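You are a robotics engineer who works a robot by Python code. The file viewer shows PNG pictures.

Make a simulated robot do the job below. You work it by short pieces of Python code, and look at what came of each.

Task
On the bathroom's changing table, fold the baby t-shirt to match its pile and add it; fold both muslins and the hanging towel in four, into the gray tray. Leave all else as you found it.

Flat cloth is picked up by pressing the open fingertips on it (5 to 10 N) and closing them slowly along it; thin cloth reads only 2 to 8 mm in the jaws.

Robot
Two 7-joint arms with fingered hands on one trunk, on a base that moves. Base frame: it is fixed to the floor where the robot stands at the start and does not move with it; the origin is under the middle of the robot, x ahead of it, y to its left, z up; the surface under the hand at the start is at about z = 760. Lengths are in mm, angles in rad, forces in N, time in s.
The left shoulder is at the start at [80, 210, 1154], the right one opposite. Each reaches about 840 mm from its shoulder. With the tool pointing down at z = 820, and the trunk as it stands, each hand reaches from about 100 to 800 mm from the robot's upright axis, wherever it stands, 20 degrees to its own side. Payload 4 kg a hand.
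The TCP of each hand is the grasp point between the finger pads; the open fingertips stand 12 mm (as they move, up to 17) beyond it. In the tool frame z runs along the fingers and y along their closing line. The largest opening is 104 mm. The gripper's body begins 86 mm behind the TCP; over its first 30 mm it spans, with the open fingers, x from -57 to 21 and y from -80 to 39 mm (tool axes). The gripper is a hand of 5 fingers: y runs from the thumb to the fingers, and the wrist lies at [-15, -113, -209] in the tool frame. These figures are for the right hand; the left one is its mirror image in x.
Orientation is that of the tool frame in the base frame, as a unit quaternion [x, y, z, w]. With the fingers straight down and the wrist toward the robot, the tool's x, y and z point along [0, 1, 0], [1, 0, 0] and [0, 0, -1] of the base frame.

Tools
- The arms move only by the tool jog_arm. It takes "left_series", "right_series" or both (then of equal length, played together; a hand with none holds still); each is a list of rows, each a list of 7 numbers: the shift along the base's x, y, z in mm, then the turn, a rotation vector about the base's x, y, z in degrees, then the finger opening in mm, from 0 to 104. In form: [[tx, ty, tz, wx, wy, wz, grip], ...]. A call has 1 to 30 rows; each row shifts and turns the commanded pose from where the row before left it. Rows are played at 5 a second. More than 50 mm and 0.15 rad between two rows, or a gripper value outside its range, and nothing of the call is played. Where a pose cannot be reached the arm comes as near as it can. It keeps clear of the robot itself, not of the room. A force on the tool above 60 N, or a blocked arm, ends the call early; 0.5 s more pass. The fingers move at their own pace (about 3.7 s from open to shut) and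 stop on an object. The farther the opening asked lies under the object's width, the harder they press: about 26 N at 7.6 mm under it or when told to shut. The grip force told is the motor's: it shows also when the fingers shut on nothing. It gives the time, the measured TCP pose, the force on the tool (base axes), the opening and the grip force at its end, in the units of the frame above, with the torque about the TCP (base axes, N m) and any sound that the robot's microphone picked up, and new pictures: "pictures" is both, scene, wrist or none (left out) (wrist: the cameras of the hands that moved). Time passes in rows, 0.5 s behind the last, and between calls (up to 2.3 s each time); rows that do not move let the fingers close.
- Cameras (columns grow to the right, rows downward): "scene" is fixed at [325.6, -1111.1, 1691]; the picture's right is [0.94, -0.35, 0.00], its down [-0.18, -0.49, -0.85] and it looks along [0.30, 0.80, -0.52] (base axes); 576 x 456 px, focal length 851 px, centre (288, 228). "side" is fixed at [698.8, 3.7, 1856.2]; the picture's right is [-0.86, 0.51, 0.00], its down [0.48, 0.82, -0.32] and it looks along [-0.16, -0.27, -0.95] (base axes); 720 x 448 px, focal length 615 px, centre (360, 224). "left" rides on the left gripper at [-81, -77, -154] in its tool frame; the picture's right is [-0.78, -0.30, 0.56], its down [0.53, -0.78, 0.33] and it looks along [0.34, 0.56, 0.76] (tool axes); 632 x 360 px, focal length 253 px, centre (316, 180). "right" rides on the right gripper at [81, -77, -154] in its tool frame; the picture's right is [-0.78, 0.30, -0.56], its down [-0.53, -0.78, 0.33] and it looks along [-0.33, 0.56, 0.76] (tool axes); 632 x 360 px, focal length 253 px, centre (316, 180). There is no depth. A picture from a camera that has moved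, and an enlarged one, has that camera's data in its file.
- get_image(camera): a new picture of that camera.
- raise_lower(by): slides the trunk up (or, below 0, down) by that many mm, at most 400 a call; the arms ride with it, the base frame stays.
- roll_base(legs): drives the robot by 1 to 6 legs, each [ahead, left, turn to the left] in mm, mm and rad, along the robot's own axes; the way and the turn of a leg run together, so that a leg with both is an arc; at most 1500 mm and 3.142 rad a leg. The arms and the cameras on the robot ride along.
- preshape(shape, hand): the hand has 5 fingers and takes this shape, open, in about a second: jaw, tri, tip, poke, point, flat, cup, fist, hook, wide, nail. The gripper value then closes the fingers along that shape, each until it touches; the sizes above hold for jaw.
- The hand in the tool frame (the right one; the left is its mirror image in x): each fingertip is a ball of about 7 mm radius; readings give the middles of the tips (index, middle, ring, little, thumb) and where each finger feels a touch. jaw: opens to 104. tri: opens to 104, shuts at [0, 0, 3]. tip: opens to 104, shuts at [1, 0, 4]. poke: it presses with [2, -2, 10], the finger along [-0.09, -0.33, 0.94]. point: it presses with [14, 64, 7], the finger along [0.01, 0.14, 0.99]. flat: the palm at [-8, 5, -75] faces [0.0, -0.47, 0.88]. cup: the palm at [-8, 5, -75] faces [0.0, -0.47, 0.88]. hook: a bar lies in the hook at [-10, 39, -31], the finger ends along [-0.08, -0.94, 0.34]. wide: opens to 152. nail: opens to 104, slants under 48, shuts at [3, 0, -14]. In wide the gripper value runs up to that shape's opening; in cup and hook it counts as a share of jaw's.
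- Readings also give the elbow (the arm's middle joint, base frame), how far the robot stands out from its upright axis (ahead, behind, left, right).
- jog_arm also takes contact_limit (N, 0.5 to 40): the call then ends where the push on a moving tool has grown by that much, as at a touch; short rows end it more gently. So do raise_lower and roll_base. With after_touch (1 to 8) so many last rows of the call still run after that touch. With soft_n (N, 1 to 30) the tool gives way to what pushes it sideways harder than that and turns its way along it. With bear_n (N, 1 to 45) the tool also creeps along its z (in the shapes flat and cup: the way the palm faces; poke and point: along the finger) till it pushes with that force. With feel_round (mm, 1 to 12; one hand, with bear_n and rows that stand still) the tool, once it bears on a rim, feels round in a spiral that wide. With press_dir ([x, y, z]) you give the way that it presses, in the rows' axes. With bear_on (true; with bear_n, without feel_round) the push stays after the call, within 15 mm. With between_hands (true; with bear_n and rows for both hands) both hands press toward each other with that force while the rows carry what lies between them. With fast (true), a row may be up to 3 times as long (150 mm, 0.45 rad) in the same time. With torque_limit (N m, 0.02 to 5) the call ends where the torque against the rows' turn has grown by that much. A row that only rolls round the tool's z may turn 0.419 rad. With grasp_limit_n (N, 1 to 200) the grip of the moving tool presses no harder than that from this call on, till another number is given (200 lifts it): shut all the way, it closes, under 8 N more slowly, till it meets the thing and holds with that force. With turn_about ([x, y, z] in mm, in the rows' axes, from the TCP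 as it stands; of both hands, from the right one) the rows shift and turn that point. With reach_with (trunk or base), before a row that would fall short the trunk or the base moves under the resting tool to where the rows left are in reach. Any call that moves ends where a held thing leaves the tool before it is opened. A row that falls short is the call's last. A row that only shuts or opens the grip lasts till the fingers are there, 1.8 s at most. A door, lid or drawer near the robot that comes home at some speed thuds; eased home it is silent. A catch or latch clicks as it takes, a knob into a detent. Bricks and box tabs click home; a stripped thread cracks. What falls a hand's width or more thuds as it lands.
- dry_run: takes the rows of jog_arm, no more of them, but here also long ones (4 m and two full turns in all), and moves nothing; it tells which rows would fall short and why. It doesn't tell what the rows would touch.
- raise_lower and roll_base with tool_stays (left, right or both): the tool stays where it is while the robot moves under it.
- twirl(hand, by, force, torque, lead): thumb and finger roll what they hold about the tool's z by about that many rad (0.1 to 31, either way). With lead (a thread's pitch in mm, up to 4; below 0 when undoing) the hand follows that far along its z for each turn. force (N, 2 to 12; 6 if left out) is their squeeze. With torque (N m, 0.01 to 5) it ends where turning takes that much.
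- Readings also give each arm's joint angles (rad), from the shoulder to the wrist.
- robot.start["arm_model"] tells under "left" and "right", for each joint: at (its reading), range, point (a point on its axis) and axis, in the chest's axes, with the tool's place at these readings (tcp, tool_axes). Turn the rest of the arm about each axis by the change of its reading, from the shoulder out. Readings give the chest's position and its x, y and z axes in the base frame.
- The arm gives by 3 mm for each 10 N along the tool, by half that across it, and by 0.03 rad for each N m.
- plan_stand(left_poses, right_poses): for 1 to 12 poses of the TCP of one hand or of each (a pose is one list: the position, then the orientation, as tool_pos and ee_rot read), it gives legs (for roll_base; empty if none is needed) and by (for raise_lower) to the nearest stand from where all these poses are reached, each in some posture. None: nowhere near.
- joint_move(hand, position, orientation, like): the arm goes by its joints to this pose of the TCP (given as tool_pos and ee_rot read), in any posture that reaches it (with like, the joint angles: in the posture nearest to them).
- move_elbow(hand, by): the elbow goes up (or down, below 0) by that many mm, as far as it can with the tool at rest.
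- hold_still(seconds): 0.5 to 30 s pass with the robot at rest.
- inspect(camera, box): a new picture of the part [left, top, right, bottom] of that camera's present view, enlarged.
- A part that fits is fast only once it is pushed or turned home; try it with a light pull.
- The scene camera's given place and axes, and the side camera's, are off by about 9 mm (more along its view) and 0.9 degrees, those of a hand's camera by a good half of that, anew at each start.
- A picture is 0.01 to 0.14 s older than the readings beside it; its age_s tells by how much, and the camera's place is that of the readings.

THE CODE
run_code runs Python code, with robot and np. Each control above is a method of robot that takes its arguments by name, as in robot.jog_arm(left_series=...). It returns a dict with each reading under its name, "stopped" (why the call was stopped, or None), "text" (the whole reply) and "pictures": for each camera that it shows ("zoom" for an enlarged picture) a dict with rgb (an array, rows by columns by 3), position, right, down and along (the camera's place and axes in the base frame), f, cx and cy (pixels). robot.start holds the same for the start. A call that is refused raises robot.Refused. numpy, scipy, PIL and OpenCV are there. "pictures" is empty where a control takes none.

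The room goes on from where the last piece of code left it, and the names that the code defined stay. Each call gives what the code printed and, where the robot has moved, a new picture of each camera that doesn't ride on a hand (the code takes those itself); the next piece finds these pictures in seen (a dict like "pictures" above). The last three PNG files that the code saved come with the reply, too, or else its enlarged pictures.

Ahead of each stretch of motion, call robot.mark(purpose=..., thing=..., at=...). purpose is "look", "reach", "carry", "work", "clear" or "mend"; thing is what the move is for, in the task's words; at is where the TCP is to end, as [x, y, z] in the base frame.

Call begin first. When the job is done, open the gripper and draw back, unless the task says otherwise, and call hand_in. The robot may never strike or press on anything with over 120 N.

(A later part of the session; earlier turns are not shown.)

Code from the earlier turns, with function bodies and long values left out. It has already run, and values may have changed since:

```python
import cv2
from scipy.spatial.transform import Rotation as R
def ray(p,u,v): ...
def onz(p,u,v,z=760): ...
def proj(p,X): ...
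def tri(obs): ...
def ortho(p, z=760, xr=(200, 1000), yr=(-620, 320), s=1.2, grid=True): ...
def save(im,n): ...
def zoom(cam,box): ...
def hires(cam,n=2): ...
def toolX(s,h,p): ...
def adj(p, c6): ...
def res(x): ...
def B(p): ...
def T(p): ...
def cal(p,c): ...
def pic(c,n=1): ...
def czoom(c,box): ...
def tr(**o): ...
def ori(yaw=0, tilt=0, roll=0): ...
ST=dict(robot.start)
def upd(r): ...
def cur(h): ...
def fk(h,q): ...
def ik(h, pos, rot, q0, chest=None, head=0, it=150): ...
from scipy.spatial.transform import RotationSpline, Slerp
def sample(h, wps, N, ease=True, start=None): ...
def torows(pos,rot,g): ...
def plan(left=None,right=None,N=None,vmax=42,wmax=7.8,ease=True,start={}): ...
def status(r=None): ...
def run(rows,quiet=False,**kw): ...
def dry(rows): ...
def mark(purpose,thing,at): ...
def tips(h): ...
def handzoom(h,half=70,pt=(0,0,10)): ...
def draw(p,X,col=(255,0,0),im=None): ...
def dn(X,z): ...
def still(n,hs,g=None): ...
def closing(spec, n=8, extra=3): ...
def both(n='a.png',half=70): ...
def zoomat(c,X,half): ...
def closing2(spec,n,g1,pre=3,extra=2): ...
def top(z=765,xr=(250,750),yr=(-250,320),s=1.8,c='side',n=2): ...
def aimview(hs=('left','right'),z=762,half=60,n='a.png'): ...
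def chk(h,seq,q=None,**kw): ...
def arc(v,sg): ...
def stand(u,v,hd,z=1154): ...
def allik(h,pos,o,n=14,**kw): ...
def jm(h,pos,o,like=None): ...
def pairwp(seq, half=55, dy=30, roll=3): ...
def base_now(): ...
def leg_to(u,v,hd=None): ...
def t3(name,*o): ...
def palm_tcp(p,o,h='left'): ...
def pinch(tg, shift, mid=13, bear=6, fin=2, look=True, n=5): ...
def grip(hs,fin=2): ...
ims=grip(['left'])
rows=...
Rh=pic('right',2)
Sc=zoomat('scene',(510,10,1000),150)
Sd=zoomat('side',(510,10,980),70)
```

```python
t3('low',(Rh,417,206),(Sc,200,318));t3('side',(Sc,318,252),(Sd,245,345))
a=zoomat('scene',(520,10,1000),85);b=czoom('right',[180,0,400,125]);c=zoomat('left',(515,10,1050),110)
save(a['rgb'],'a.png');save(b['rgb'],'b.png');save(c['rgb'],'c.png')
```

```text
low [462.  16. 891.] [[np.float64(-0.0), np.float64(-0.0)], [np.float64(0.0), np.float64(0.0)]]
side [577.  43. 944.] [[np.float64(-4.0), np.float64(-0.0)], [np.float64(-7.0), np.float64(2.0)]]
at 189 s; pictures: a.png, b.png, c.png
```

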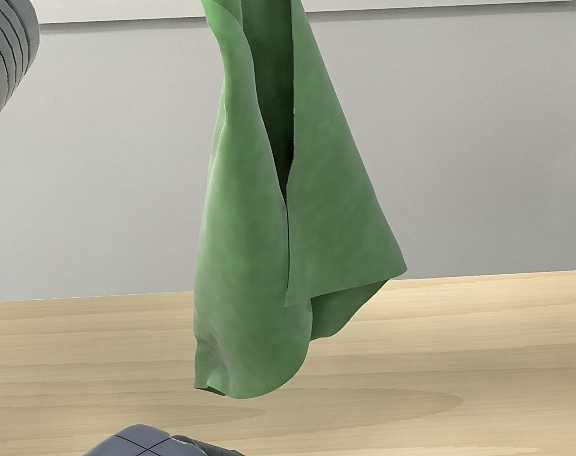

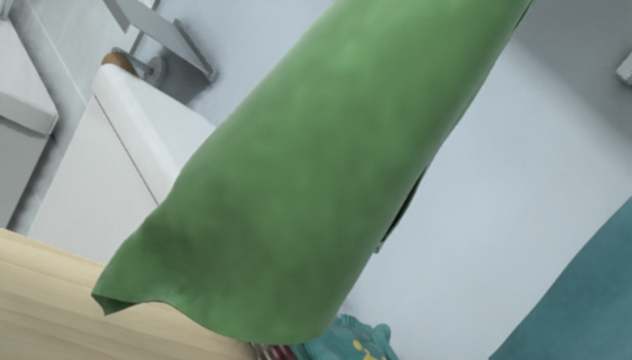

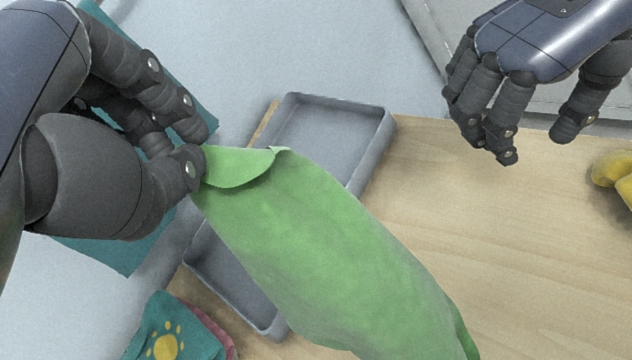

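```python
Bc=t3('B',(a,285,306),(b,376,253))
t3('B2',(a,285,306),(Sd,313,128))
t3('B3',(a,285,306),(b,376,253),(Sd,313,128))
t3('fold',(a,407,272),(Sd,240,346))
t3('lobe bottom',(a,262,394),(b,290,343))
t3('low',(a,195,388),(b,92,294))
print(proj(Sd,Bc),proj(pic('left'),Bc))
s2=zoomat('side',Bc,38);save(draw(s2,Bc),'a.png');save(zoomat('right',Bc,30)['rgb'],'b.png');save(zoomat('scene',Bc,38)['rgb'],'c.png')
```

```text
B [519. -37. 981.] [[np.float64(2.0), np.float64(5.0)], [np.float64(0.0), np.float64(-8.0)]]
B2 [518. -38. 985.] [[np.float64(-1.0), np.float64(-0.0)], [np.float64(-1.0), np.float64(0.0)]]
B3 [518. -39. 982.] [[np.float64(-1.0), np.float64(6.0)], [np.float64(1.0), np.float64(-8.0)], [np.float64(-2.0), np.float64(1.0)]]
fold [578.  42. 944.] [[np.float64(-5.0), np.float64(-0.0)], [np.float64(-6.0), np.float64(1.0)]]
lobe bottom [503. -48. 937.] [[np.float64(-0.0), np.float64(-0.0)], [np.float64(-0.0), np.float64(1.0)]]
low [462.  10. 897.] [[np.float64(-0.0), np.float64(-0.0)], [np.float64(-0.0), np.float64(0.0)]]
[309.02606255 132.36778915] [440.43149772 290.46358466]
at 189 s; pictures: a.png, b.png, c.png
```

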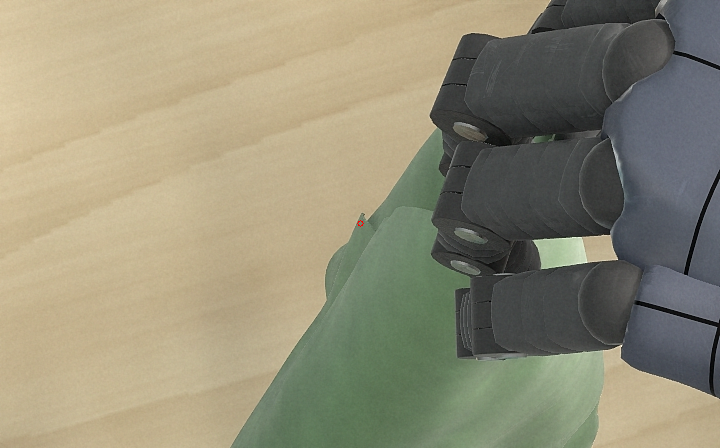

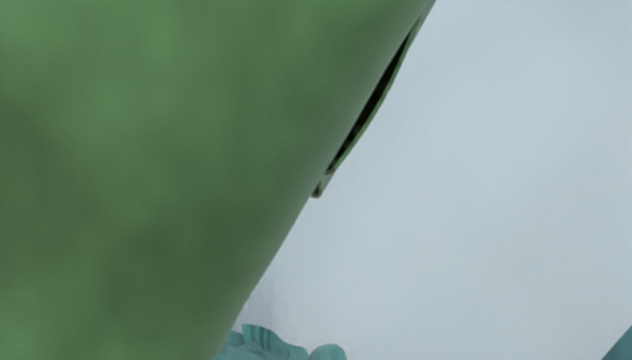

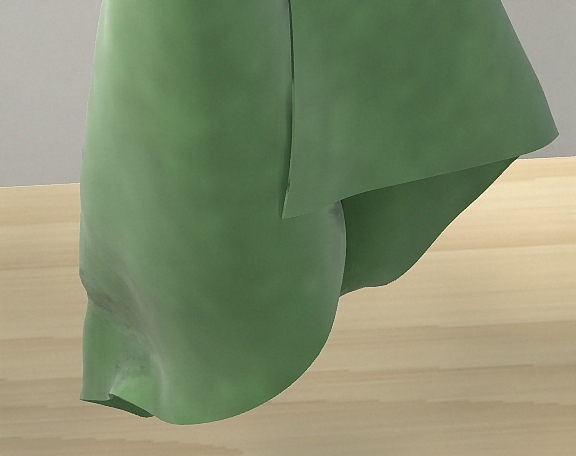

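```python
def frame(z,y):
    z=np.array(z,float);z/=np.linalg.norm(z);y=np.array(y,float);y-=z*(y@z);y/=np.linalg.norm(y)
    return R.from_matrix(np.stack([np.cross(y,z),y,z],1))
OH=frame((0.2,1,-0.25),(1,-0.2,0))
chk('right',[((514,-75,1070),OH),((535,-25,1000),OH)],**stand(8,8,0,1214))
rows=plan(right=[(0.5,(490,-150,1010),Slerp([0,1],R.concatenate([cur('right')[1],OH]))(0.55),None),(1,(514,-80,1065),OH,30)])
dry(rows)
```

```text
right (514, -75, 1070) [ 0.4   0.23 -0.23  1.95  1.02 -1.13  0.67] err 0.0 m 0.61 [ 129. -224.  918.] [ 362. -255. 1105.]
right (535, -25, 1000) [ 0.32  0.15 -0.34  1.77  1.01 -0.86  0.52] err 0.0 m 0.79 [ 108. -215.  915.] [ 383. -206. 1035.]
16 rows: every row is in reach
right fingertips at the last pose, as now bent (base frame): [[504.0, -204.0, 1070.0], [502.0, -208.0, 1053.0], [500.0, -215.0, 1038.0], [494.0, -230.0, 1026.0], [458.0, -186.0, 1064.0]]
at 189 s; pictures: scene, side
```

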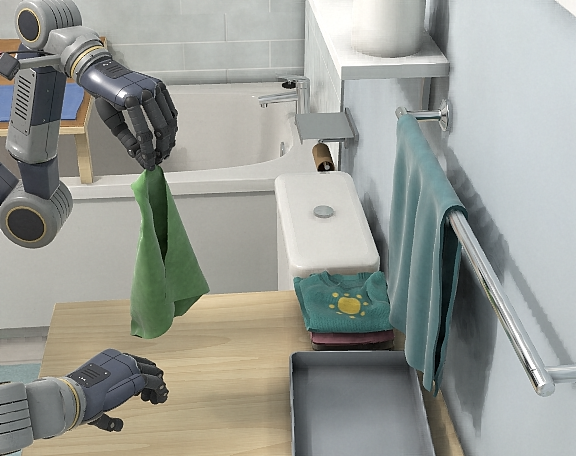

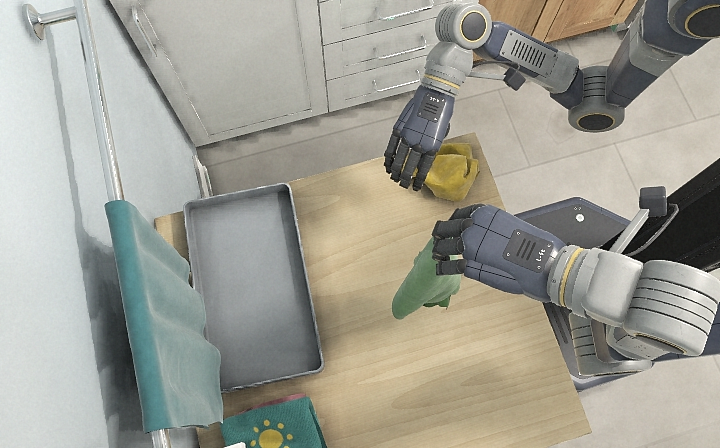

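```python
mark('reach','green muslin (second corner)',(530,-25,1000))
r=run(rows)
a=zoomat('scene',(520,-10,1070),75);b=zoomat('right',(520,-10,1070),80)
save(a['rgb'],'a.png');save(b['rgb'],'b.png');print(tips('right').round(0))
```

```text
right joints allow a turn about the tool's z of: [2.443, -3.316]
left [ 510.1   10.3 1183.6] y [ 0.64 -0.64  0.43] z [ 0.3 -0.3 -0.9] F [-1.   0.2 -0.1] w 2.4 gf 12.5 q [-0.22  0.98  0.02  1.89  0.51 -1.83 -0.17] elb [ 322.  164. 1031.]
right [ 513.3  -79.6 1065. ] y [ 0.98 -0.19 -0.01] z [ 0.19  0.95 -0.24] F [-0.5  0.9  2. ] w 30.4 gf 0.0 q [ 0.22  0.2  -0.01  1.97  1.   -1.18  0.64] elb [ 128. -212.  916.]
[[ 537.  -78. 1070.]
 [ 534.  -83. 1053.]
 [ 534.  -89. 1038.]
 [ 533. -106. 1026.]
 [ 491.  -73. 1064.]]
at 193 s; pictures: scene, side, a.png, b.png
```

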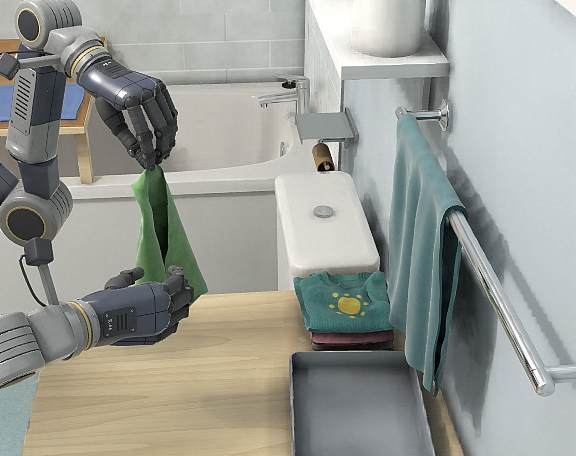

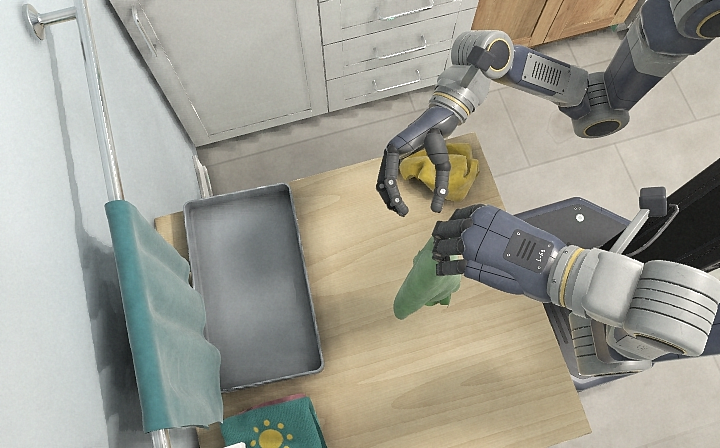

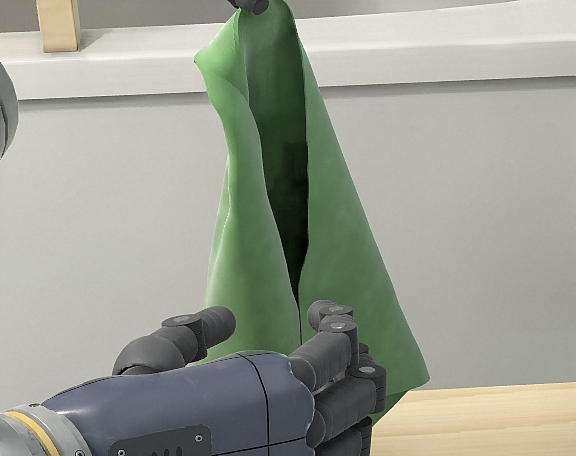

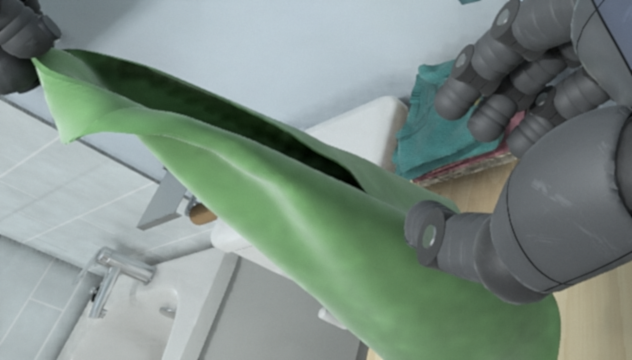

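```python
def curve3(p1,pts1,p2,pts2):
    pts2=np.array(pts2,float);t=np.linspace(0,len(pts2)-1,200);c2=np.stack([np.interp(t,np.arange(len(pts2)),pts2[:,i]) for i in(0,1)],1)
    out=[]
    for uv in pts1:
        best=min(((np.abs(np.array(e)).sum(),X) for X,e in (tri([(p1,*uv),(p2,*q)]) for q in c2)),key=lambda a:a[0]);out.append(best[1]);print(best[1].round(0),round(best[0],1))
    return np.array(out)
print('flap');E=curve3(a,[(303,60),(307,150),(308,200),(308,230),(301,275),(298,300)],b,[(75,49),(150,70),(240,108),(310,147),(350,172),(366,193)])
print('lobe');_=curve3(a,[(247,90),(262,150),(268,200),(275,230),(290,280)],b,[(100,88),(200,120),(280,152),(360,190)])
```

```text
flap
[ 531.    8. 1145.] 0.4
[ 531.   -6. 1107.] 1.0
[ 530.  -12. 1085.] 0.9
[ 529.  -14. 1071.] 0.4
[ 524.  -16. 1049.] 0.3
[ 523.  -20. 1044.] 28.6
lobe
[ 508.  -14. 1143.] 0.6
[ 512.  -19. 1116.] 0.3
[ 513.  -25. 1094.] 0.3
[ 515.  -25. 1079.] 0.3
[ 520.  -23. 1054.] 12.9
at 193 s; pictures: none, as the robot has not moved
```

```python
OH=frame((-0.05,1,-0.2),(1,0.05,0))
rows=plan(left=[(1,(510,10,1184),ori(-68,25),None)],right=[(1,(535,-62,1083),OH,30)],N=8)
dry(rows);r=run(rows)
a=zoomat('scene',(520,-10,1070),75);b=zoomat('right',(520,-10,1070),80)
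save(a['rgb'],'a.png');save(b['rgb'],'b.png');print(tips('right').round(0))
```

```text
8 rows: every row is in reach
left fingertips at the last pose, as now bent (base frame): [[493.0, -123.0, 1185.0], [510.0, -116.0, 1185.0], [525.0, -111.0, 1186.0], [540.0, -105.0, 1197.0], [497.0, -110.0, 1182.0]]
right fingertips at the last pose, as now bent (base frame): [[529.0, -187.0, 1088.0], [527.0, -190.0, 1071.0], [527.0, -196.0, 1055.0], [526.0, -212.0, 1043.0], [483.0, -180.0, 1082.0]]
  left joints allow a turn about the tool's z of: [2.094, -2.443]
  right joints allow a turn about the tool's z of: [2.793, -2.094]
left [ 509.7   10.1 1184.4] y [ 0.34 -0.84  0.42] z [ 0.16 -0.39 -0.91] F [-0.3  0.2  0.8] w 2.4 gf 11.5 q [-0.09  1.05  0.03  1.66  0.94 -1.85 -0.42] elb [ 338.  194. 1047.]
right [ 534.9  -62.1 1083.5] y [1.   0.05 0.  ] z [-0.04  0.98 -0.2 ] F [-0.4  0.2  0. ] w 30.4 gf 0.0 q [ 0.22  0.42 -0.02  1.72  1.22 -1.32  0.52] elb [ 191. -226.  933.]
[[ 558.  -56. 1089.]
 [ 556.  -59. 1072.]
 [ 558.  -65. 1056.]
 [ 561.  -81. 1044.]
 [ 511.  -61. 1083.]]
at 195 s; pictures: scene, side, a.png, b.png
```

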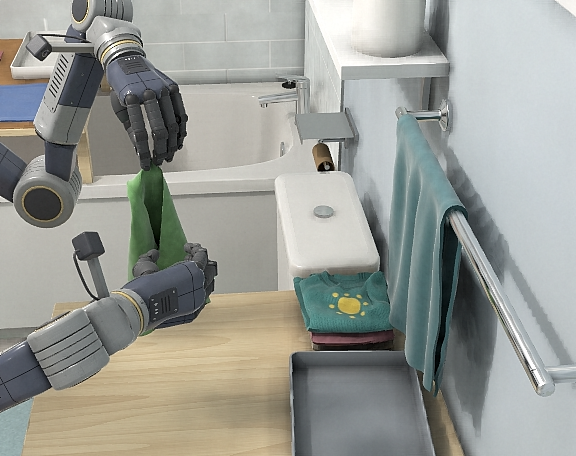

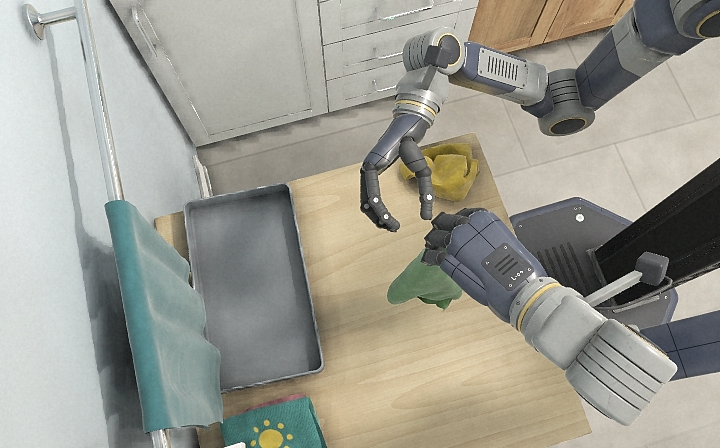

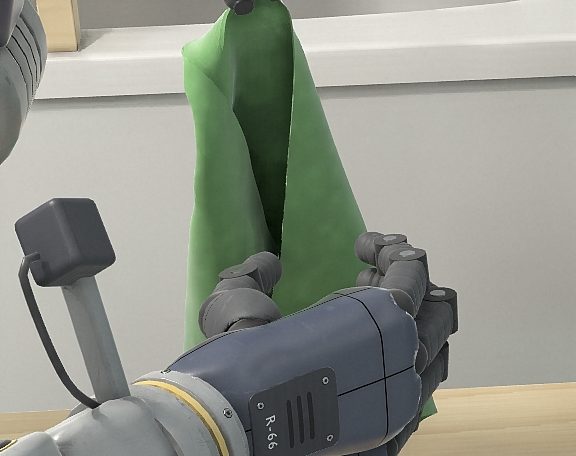

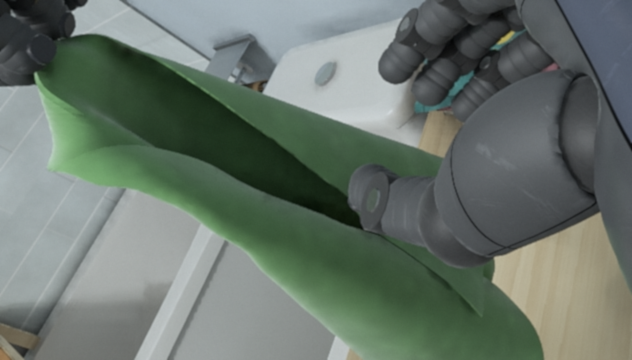

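```python
print('flap');E=curve3(a,[(293,60),(291,120),(287,170),(284,220),(282,255)],b,[(130,46),(200,88),(270,138),(345,192),(380,230)])
print('lobe');_=curve3(a,[(232,100),(248,150),(258,195),(270,240)],b,[(150,143),(210,165),(280,200),(350,227)])
B2=np.array([510,10,0])+R.from_euler('z',-23,degrees=True).apply(Bc-[510,10,0]);print(B2,proj(b,B2))
d=ray(b,478,315);print(onz(b,478,315,983))
```

```text
flap
[ 528.   -2. 1150.] 0.5
[ 525.  -11. 1126.] 0.4
[ 522.  -17. 1104.] 0.4
[ 519.  -22. 1082.] 0.5
[ 517.  -26. 1066.] 0.5
lobe
[ 501.  -10. 1136.] 3.5
[ 505.   -7. 1110.] 0.4
[ 508.   -3. 1084.] 0.6
[ 5.110e+02 -1.000e+00  1.058e+03] 0.5
[499.57851936 -37.11374493 981.03529675] [484.5233387  319.67534884]
[500.44882527 -34.783615   983.        ]
at 195 s; pictures: none, as the robot has not moved
```

```python
r=run(plan(right=[(1,(534,-3,1092),OH,30)],N=6),quiet=True)
i1=handzoom('right',70)['rgb']
r=run(plan(right=[(0.5,(528,-7,1048),OH,22),(1,(521,-15,1003),OH,18)],N=9))
save(np.vstack([i1,handzoom('right',70)['rgb']]),'a.png');save(zoomat('scene',(520,-10,1030),75)['rgb'],'b.png');save(zoomat('side',cur('right')[0],50)['rgb'],'c.png')
```

```text
right joints allow a turn about the tool's z of: [3.142, -2.094]
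left [ 510.3   10.  1184.7] y [ 0.34 -0.84  0.42] z [ 0.16 -0.39 -0.91] F [-0.8  0.1  0.7] w 2.4 gf 12.0 q [-0.09  1.05  0.03  1.65  0.94 -1.85 -0.42] elb [ 339.  193. 1048.]
right [ 520.8  -15.5 1002.3] y [ 1.    0.05 -0.  ] z [-0.05  0.98 -0.2 ] F [-0.1  0.3  0.8] w 19.2 gf 0.0 q [ 0.12  0.23 -0.05  1.66  1.24 -1.13  0.32] elb [ 138. -210.  918.]
at 200 s; pictures: scene, side, a.png, b.png, c.png
```

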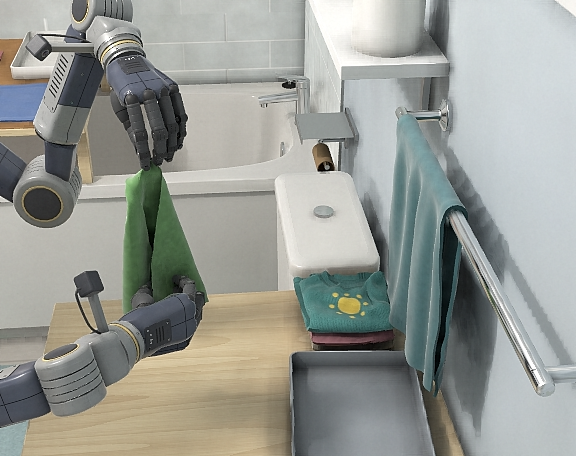

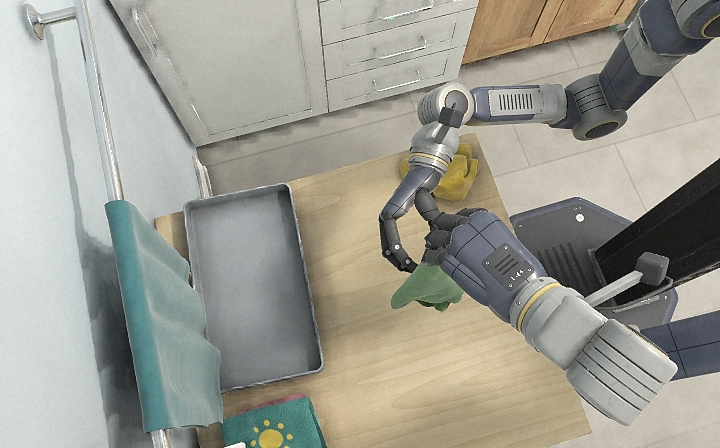

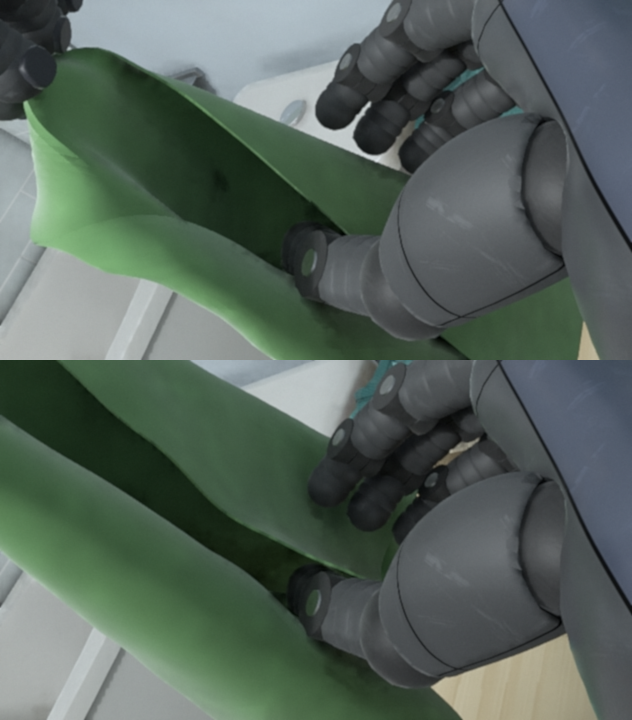

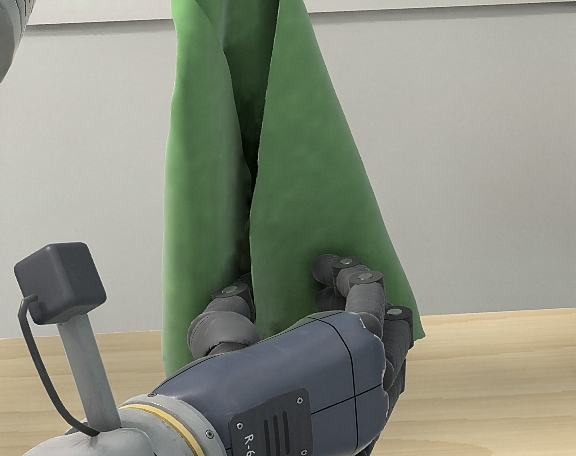

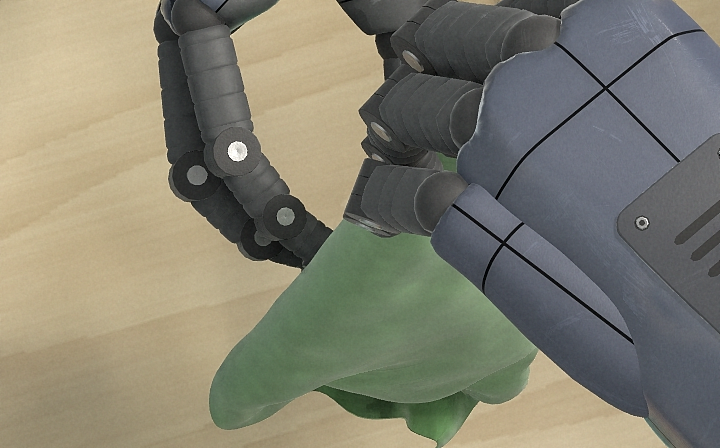

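```python
OH2=frame((0.3,1,-0.2),(1,-0.3,0))
r=run(plan(right=[(1,(526,-12,1000),OH2,14)],N=4),quiet=True)
i1=handzoom('right',50)['rgb']
mark('work','green muslin (pinch second corner)',(528,-12,1000))
r=run({'right':[[*map(float,B((0.7,-0.2,0))),0,0,0,g] for g in (10,6,2)]+[[0,0,0,0,0,0,2]]*2})
print(ST['right_fingertips'])
save(np.vstack([i1,handzoom('right',50)['rgb']]),'a.png');save(zoomat('scene',(520,-10,1030),75)['rgb'],'b.png')
```

```text
left_mean force: [-0.64, 0.32, 0.64]
  right_mean force: [-0.19, 1.15, 0.68]
  right joints allow a turn about the tool's z of: [2.618, -3.142]
left [ 510.2   10.1 1184.7] y [ 0.34 -0.84  0.42] z [ 0.16 -0.39 -0.91] F [-0.8  0.1  0.6] w 2.4 gf 11.6 q [-0.09  1.05  0.03  1.65  0.94 -1.85 -0.42] elb [ 339.  193. 1048.]
right [527.6 -12.1 999.9] y [ 0.96 -0.28  0.  ] z [ 0.28  0.94 -0.19] F [-0.4  1.   0.8] w 5.0 gf 12.4 q [ 0.01  0.03 -0.1   1.85  0.91 -0.7   0.6 ] elb [  79. -205.  914.]
[[6.0, 8.8, 3.5], [-10.5, 7.7, 3.2], [-27.5, 6.6, 1.2], [-42.5, 8.2, -11.5], [0.6, -0.9, -0.3]]
at 204 s; pictures: scene, side, a.png, b.png
```

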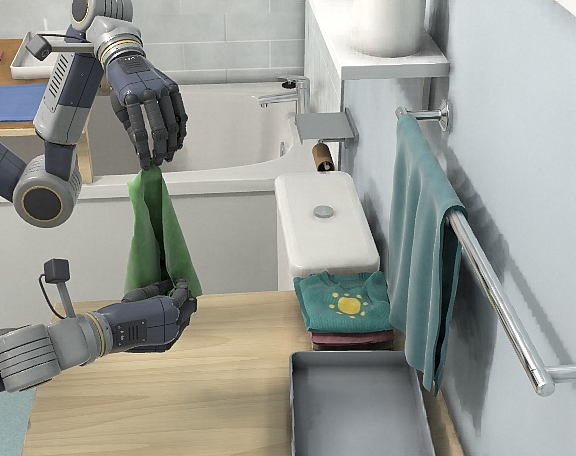

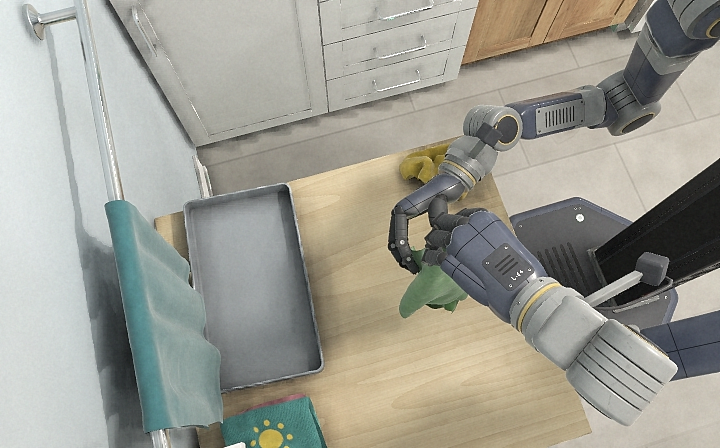

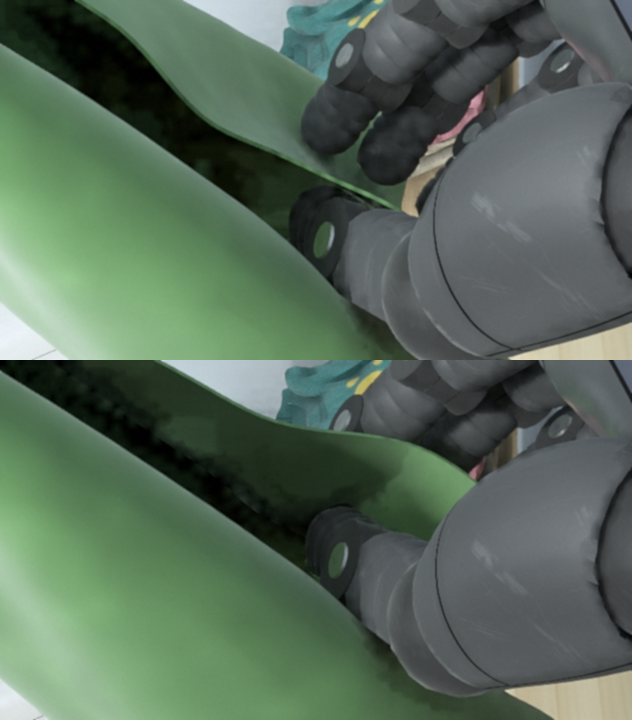

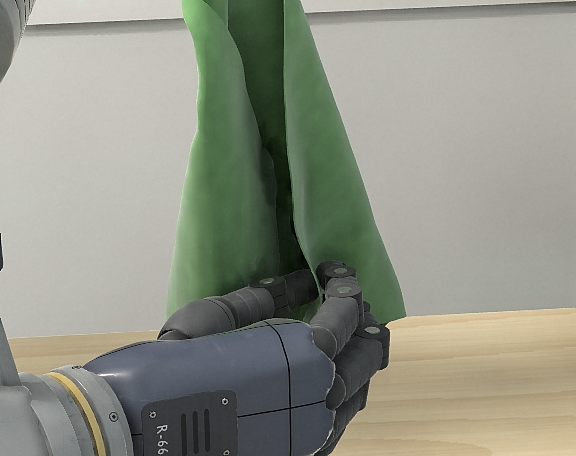

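```python
pl,ol=cur('left');pr,orr=cur('right')
def swing(pl,ol,pr,orr,M1,d1,ol1,or1,n=6):
    M0=(pl+pr)/2;a0=(pl-pr);d0=np.linalg.norm(a0);a0/=d0;a1=np.array([0,1.,0])
    rv=np.cross(a0,a1);ang=np.arccos(a0@a1);rv/=np.linalg.norm(rv)
    Lw=[];Rw=[]
    for t in np.arange(1,n+1)/n:
        a=R.from_rotvec(rv*ang*t).apply(a0);M=M0+(np.array(M1)-M0)*t;d=d0+(d1-d0)*t-8*np.sin(np.pi*t)
        Lw.append((t,M+a*d/2,Slerp([0,1],R.concatenate([ol,ol1]))(t),None));Rw.append((t,M-a*d/2,Slerp([0,1],R.concatenate([orr,or1]))(t),None))
    return dict(left=Lw,right=Rw)
rows=plan(**swing(pl,ol,pr,orr,(500,60,1040),182,ori(-30,10),ori(20,10)),N=16)
dry(rows)
mark('work','green muslin (stretch it open)',(500,-31,1040))
r=run(rows)
L,Rr=both('a.png',150)
save(zoomat('scene',(500,60,930),130)['rgb'],'b.png');save(zoomat('side',(500,60,950),110)['rgb'],'c.png')
```

```text
16 rows: every row is in reach
left fingertips at the last pose, as now bent (base frame): [[524.0, 15.0, 1038.0], [533.0, 32.0, 1039.0], [542.0, 45.0, 1040.0], [553.0, 57.0, 1052.0], [519.0, 29.0, 1038.0]]
right fingertips at the last pose, as now bent (base frame): [[487.0, -142.0, 1038.0], [488.0, -159.0, 1038.0], [487.0, -177.0, 1040.0], [489.0, -192.0, 1053.0], [478.0, -149.0, 1040.0]]
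  left joints allow a turn about the tool's z of: [3.316, -4.014]
  right joints allow a turn about the tool's z of: [3.142, -3.665]
left [ 499.7  150.9 1039.8] y [ 0.85 -0.49  0.17] z [ 0.15 -0.09 -0.98] F [-0.1 -1.5  0.7] w 2.2 gf 11.8 q [ 0.3   0.63 -0.26  2.01  0.56 -1.8  -0.18] elb [241. 269. 960.]
right [ 500.5  -31.2 1040.1] y [0.93 0.33 0.18] z [ 0.17  0.06 -0.98] F [-0.8 -0.2 -0.1] w 5.2 gf 12.1 q [-0.02  0.66 -0.42  1.99  0.16 -1.76  0.23] elb [ 259. -207.  967.]
at 210 s; pictures: scene, side, a.png, b.png, c.png
```

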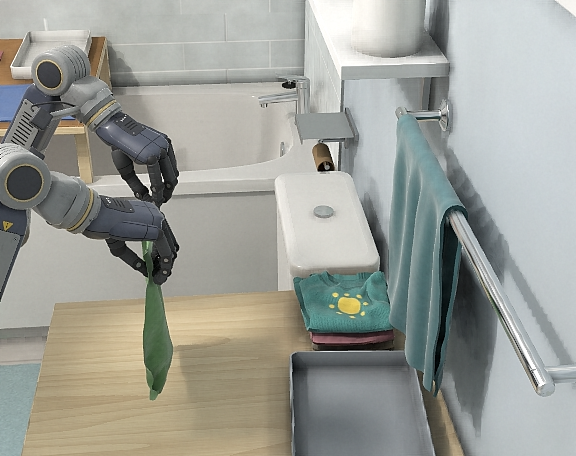

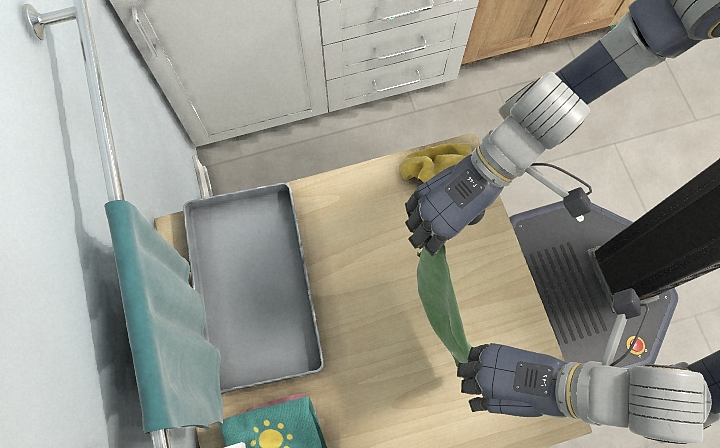

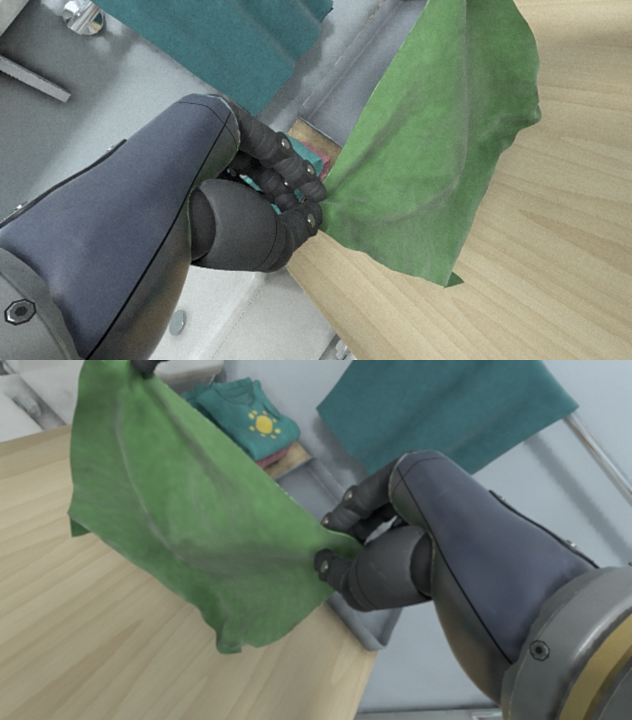

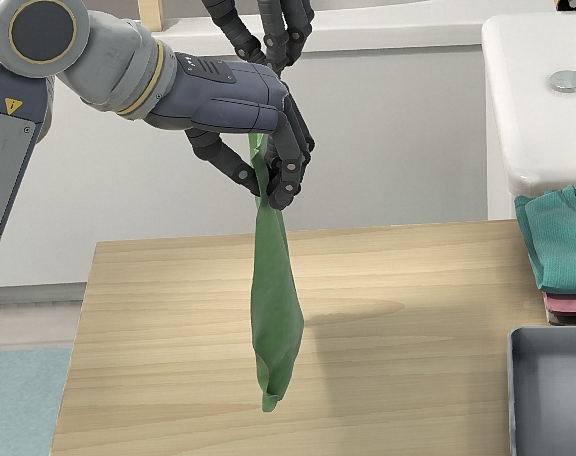

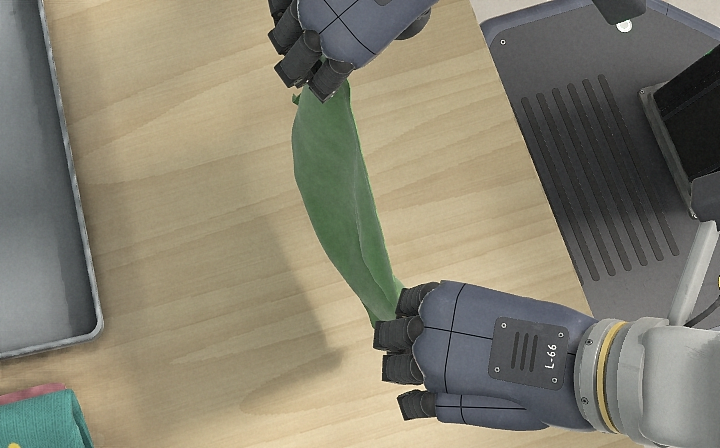

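```python
Lh=pic('left',2);Rh=pic('right',2)
def vortho(p,u=500,vr=(-100,220),zr=(780,1080),s=2.5):
    H=int((zr[1]-zr[0])*s);W=int((vr[1]-vr[0])*s)
    Z,V=np.meshgrid(zr[1]-np.arange(H)/s,vr[1]-np.arange(W)/s,indexing='ij')
    uv=proj(p,np.stack([np.full_like(Z,u),V,Z],-1)).astype(np.float32)
    im=np.ascontiguousarray(cv2.remap(p['rgb'],uv[...,0]-.5,uv[...,1]-.5,cv2.INTER_CUBIC))
    for z in range(int(np.ceil(zr[0]/50))*50,zr[1],50): r=int((zr[1]-z)*s);cv2.line(im,(0,r),(W,r),(255,120,120),1);cv2.putText(im,str(z),(2,r-2),0,.4,(255,0,0),1)
    for v in range(int(np.ceil(vr[0]/50))*50,vr[1],50): c=int((vr[1]-v)*s);cv2.line(im,(c,0),(c,H),(255,120,120),1);cv2.putText(im,str(v),(c+2,12),0,.4,(255,0,0),1)
    return im
save(np.hstack([vortho(Lh,s=2),vortho(Rh,s=2)]),'a.png')
a=zoomat('left',(505,160,830),30);b=zoomat('right',(505,160,830),30);c=zoomat('left',(505,-30,830),30);d=zoomat('right',(505,-30,830),30)
save(np.vstack([np.hstack([a['rgb'],b['rgb']]),np.hstack([c['rgb'],d['rgb']])]),'b.png');save(zoomat('scene',(505,0,850),45)['rgb'],'c.png')
```

```text
at 210 s; pictures: a.png, b.png, c.png
```

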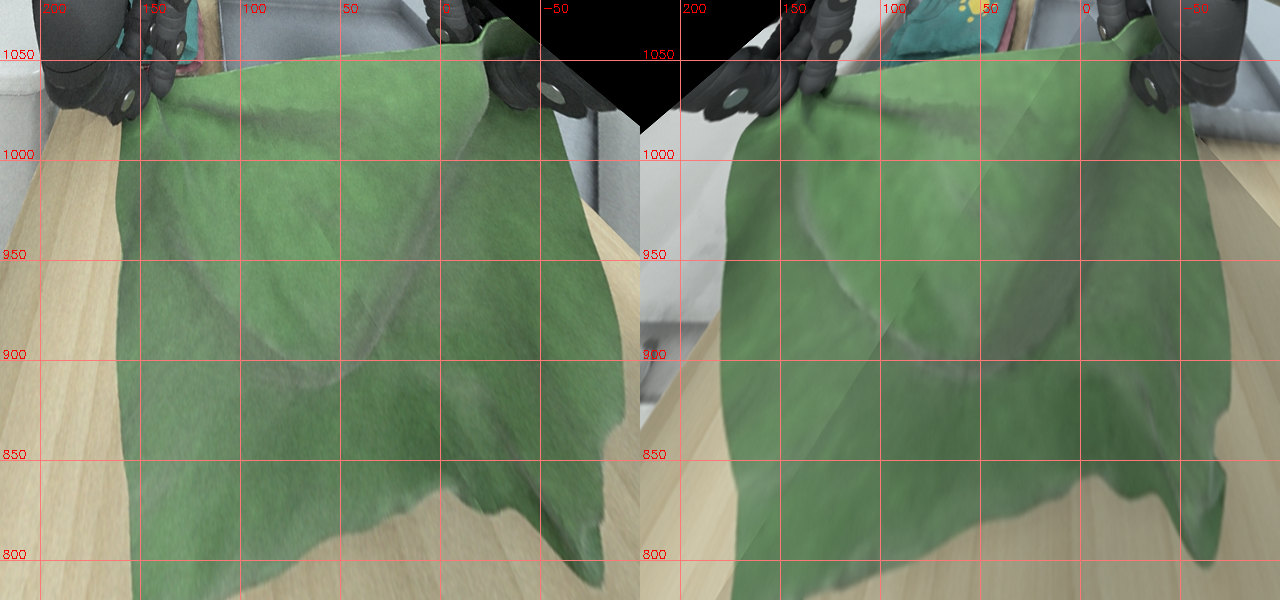

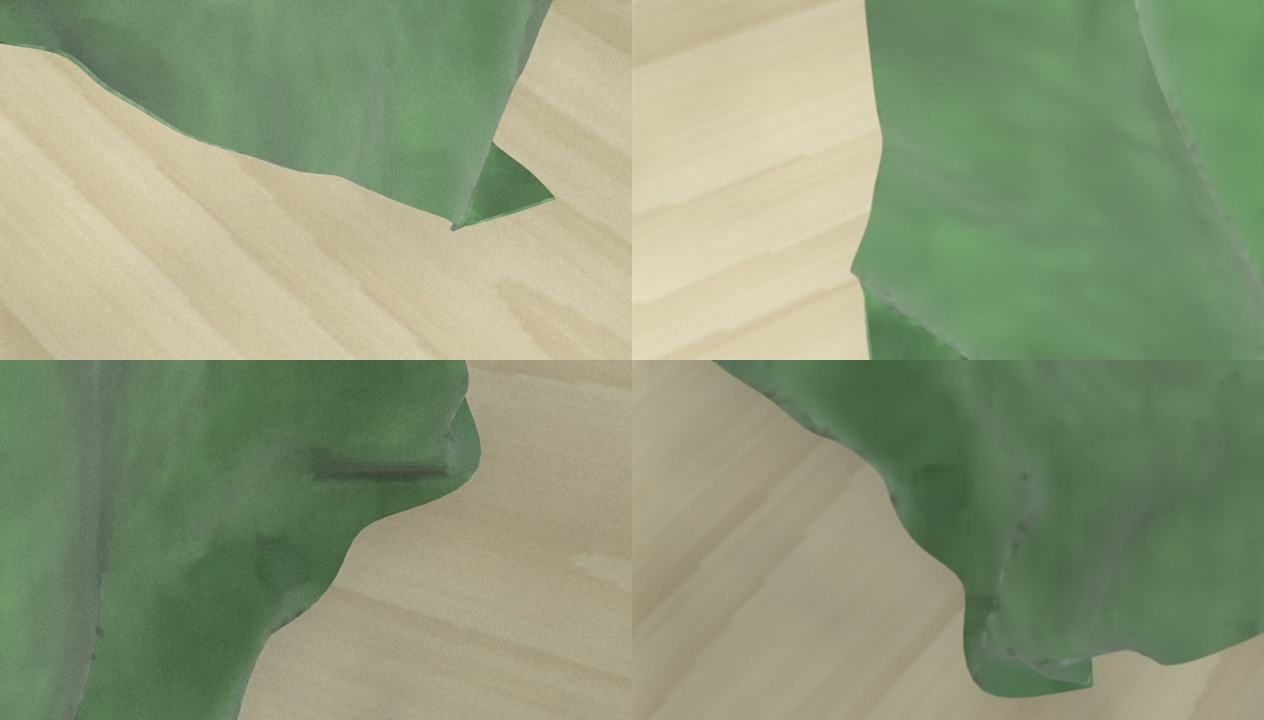

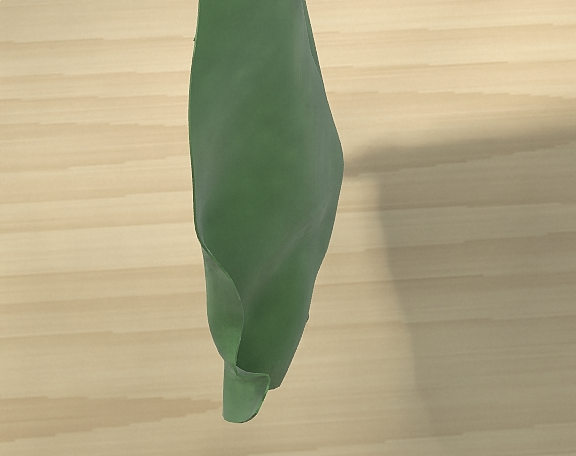

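```python
def two(seq,vl,vr,yl=-25,yr=15):
    return dict(left=[(t,(u,vl,z),ori(yl,tl),None) for t,u,z,tl in seq],right=[(t,(u,vr,z),ori(yr,tl),None) for t,u,z,tl in seq])
rows=plan(**two([(0.3,610,1005,12),(0.45,600,965,12),(0.75,520,905,12),(1,445,858,10)],151,-33),N=20)
dry(rows)
mark('work','green muslin (first fold)',(575,-33,790))
r=run(rows)
L,Rr=both('a.png',150)
save(top(762,(350,720),(-150,260),2.4),'c.png');save(zoomat('scene',(520,60,790),90)['rgb'],'b.png')
```

```text
20 rows: every row is in reach
left fingertips at the last pose, as now bent (base frame): [[472.0, 28.0, 856.0], [479.0, 46.0, 857.0], [487.0, 60.0, 859.0], [497.0, 72.0, 871.0], [467.0, 42.0, 857.0]]
right fingertips at the last pose, as now bent (base frame): [[434.0, -132.0, 856.0], [433.0, -149.0, 856.0], [430.0, -166.0, 858.0], [431.0, -181.0, 871.0], [423.0, -138.0, 857.0]]
  left joints allow a turn about the tool's z of: [3.84, -1.745]
  right joints allow a turn about the tool's z of: [1.396, -4.014]
left [444.6 150.4 858.6] y [ 0.89 -0.42  0.17] z [ 0.16 -0.07 -0.99] F [0.  0.  0.9] w 2.2 gf 12.0 q [ 0.33 -0.09 -0.27  2.03  0.35 -1.22 -0.5 ] elb [ 45. 208. 917.]
right [445.  -33.4 858.6] y [0.95 0.25 0.18] z [ 0.17  0.04 -0.98] F [-0.6 -0.8  0.6] w 5.2 gf 11.4 q [-0.01 -0.02 -0.48  1.97 -0.2  -1.15  0.23] elb [  64. -213.  915.]
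at 214 s; pictures: scene, side, a.png, c.png, b.png
```

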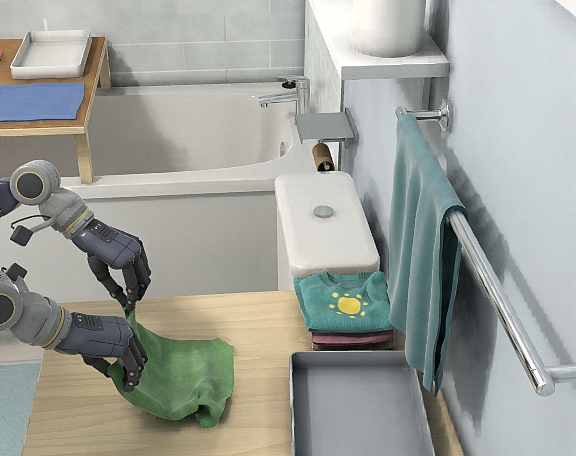

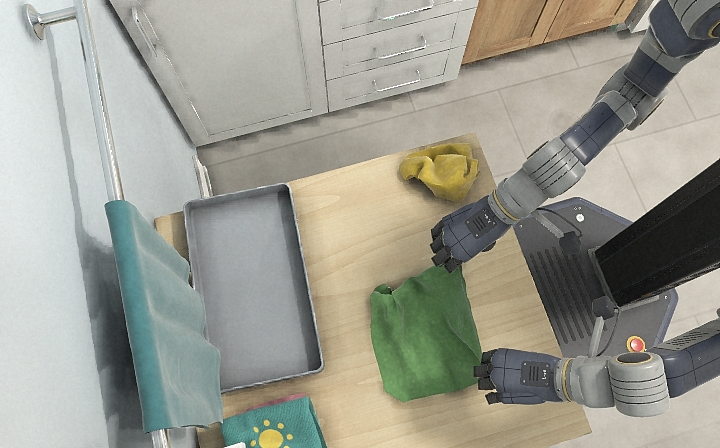

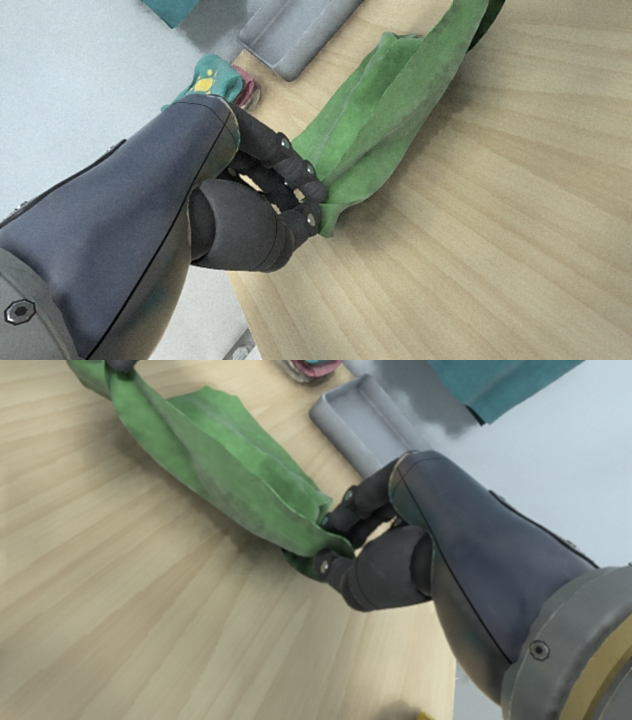

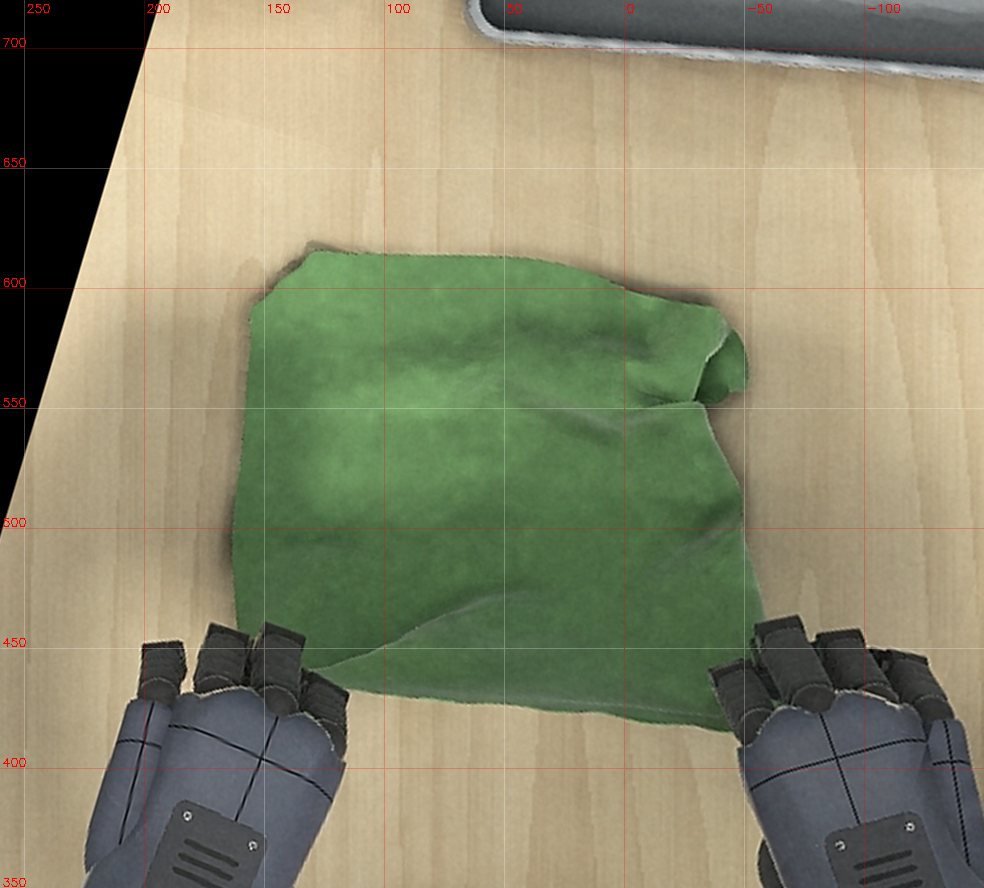

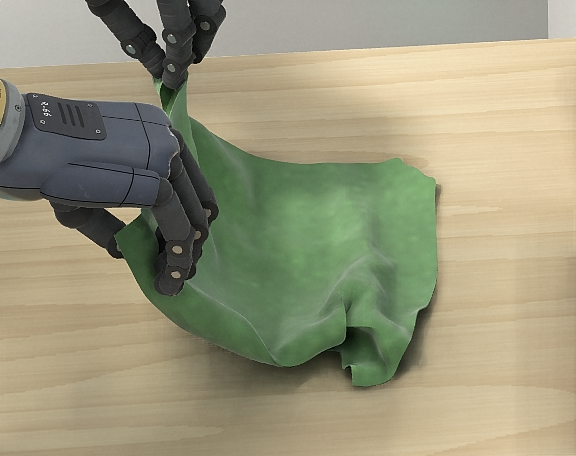

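```python
rows=plan(left=[(0.55,(405,152,815),ori(-28,8),None),(1,(385,153,781),ori(-30,5),None)],right=[(0.55,(405,-34,815),ori(22,10),None),(1,(385,-35,779),ori(28,10),None)],N=7)
dry(rows)
mark('work','green muslin (lay it flat)',(385,-35,779))
r=run(rows)
save(top(762,(320,690),(-150,260),2.4),'a.png');save(zoomat('scene',(560,-20,770),45)['rgb'],'b.png')
save(np.vstack([zoomat('left',(580,140,765),40)['rgb'],zoomat('side',(570,-30,765),30)['rgb'][44:404,44:676]]),'c.png')
```

```text
7 rows: every row is in reach
left fingertips at the last pose, as now bent (base frame): [[413.0, 45.0, 777.0], [422.0, 61.0, 779.0], [432.0, 75.0, 781.0], [443.0, 86.0, 793.0], [409.0, 58.0, 779.0]]
right fingertips at the last pose, as now bent (base frame): [[373.0, -117.0, 776.0], [377.0, -134.0, 776.0], [378.0, -151.0, 778.0], [382.0, -166.0, 791.0], [365.0, -126.0, 778.0]]
  left joints allow a turn about the tool's z of: [4.014, -0.524]
  right joints allow a turn about the tool's z of: [2.967, -4.538]
left [384.9 152.7 780.5] y [ 0.86 -0.5   0.09] z [ 0.08 -0.04 -1.  ] F [-0.2 -0.1  2.2] w 2.2 gf 12.4 q [ 0.33 -0.31 -0.19  1.96  0.44 -1.09 -0.78] elb [-17. 185. 935.]
right [384.3 -35.4 778.5] y [0.87 0.46 0.17] z [ 0.15  0.08 -0.99] F [-0.4 -0.7  0. ] w 5.2 gf 11.8 q [-0.04 -0.32 -0.31  1.91  0.07 -0.8  -0.22] elb [ -23. -213.  935.]
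at 216 s; pictures: scene, side, a.png, b.png, c.png
```

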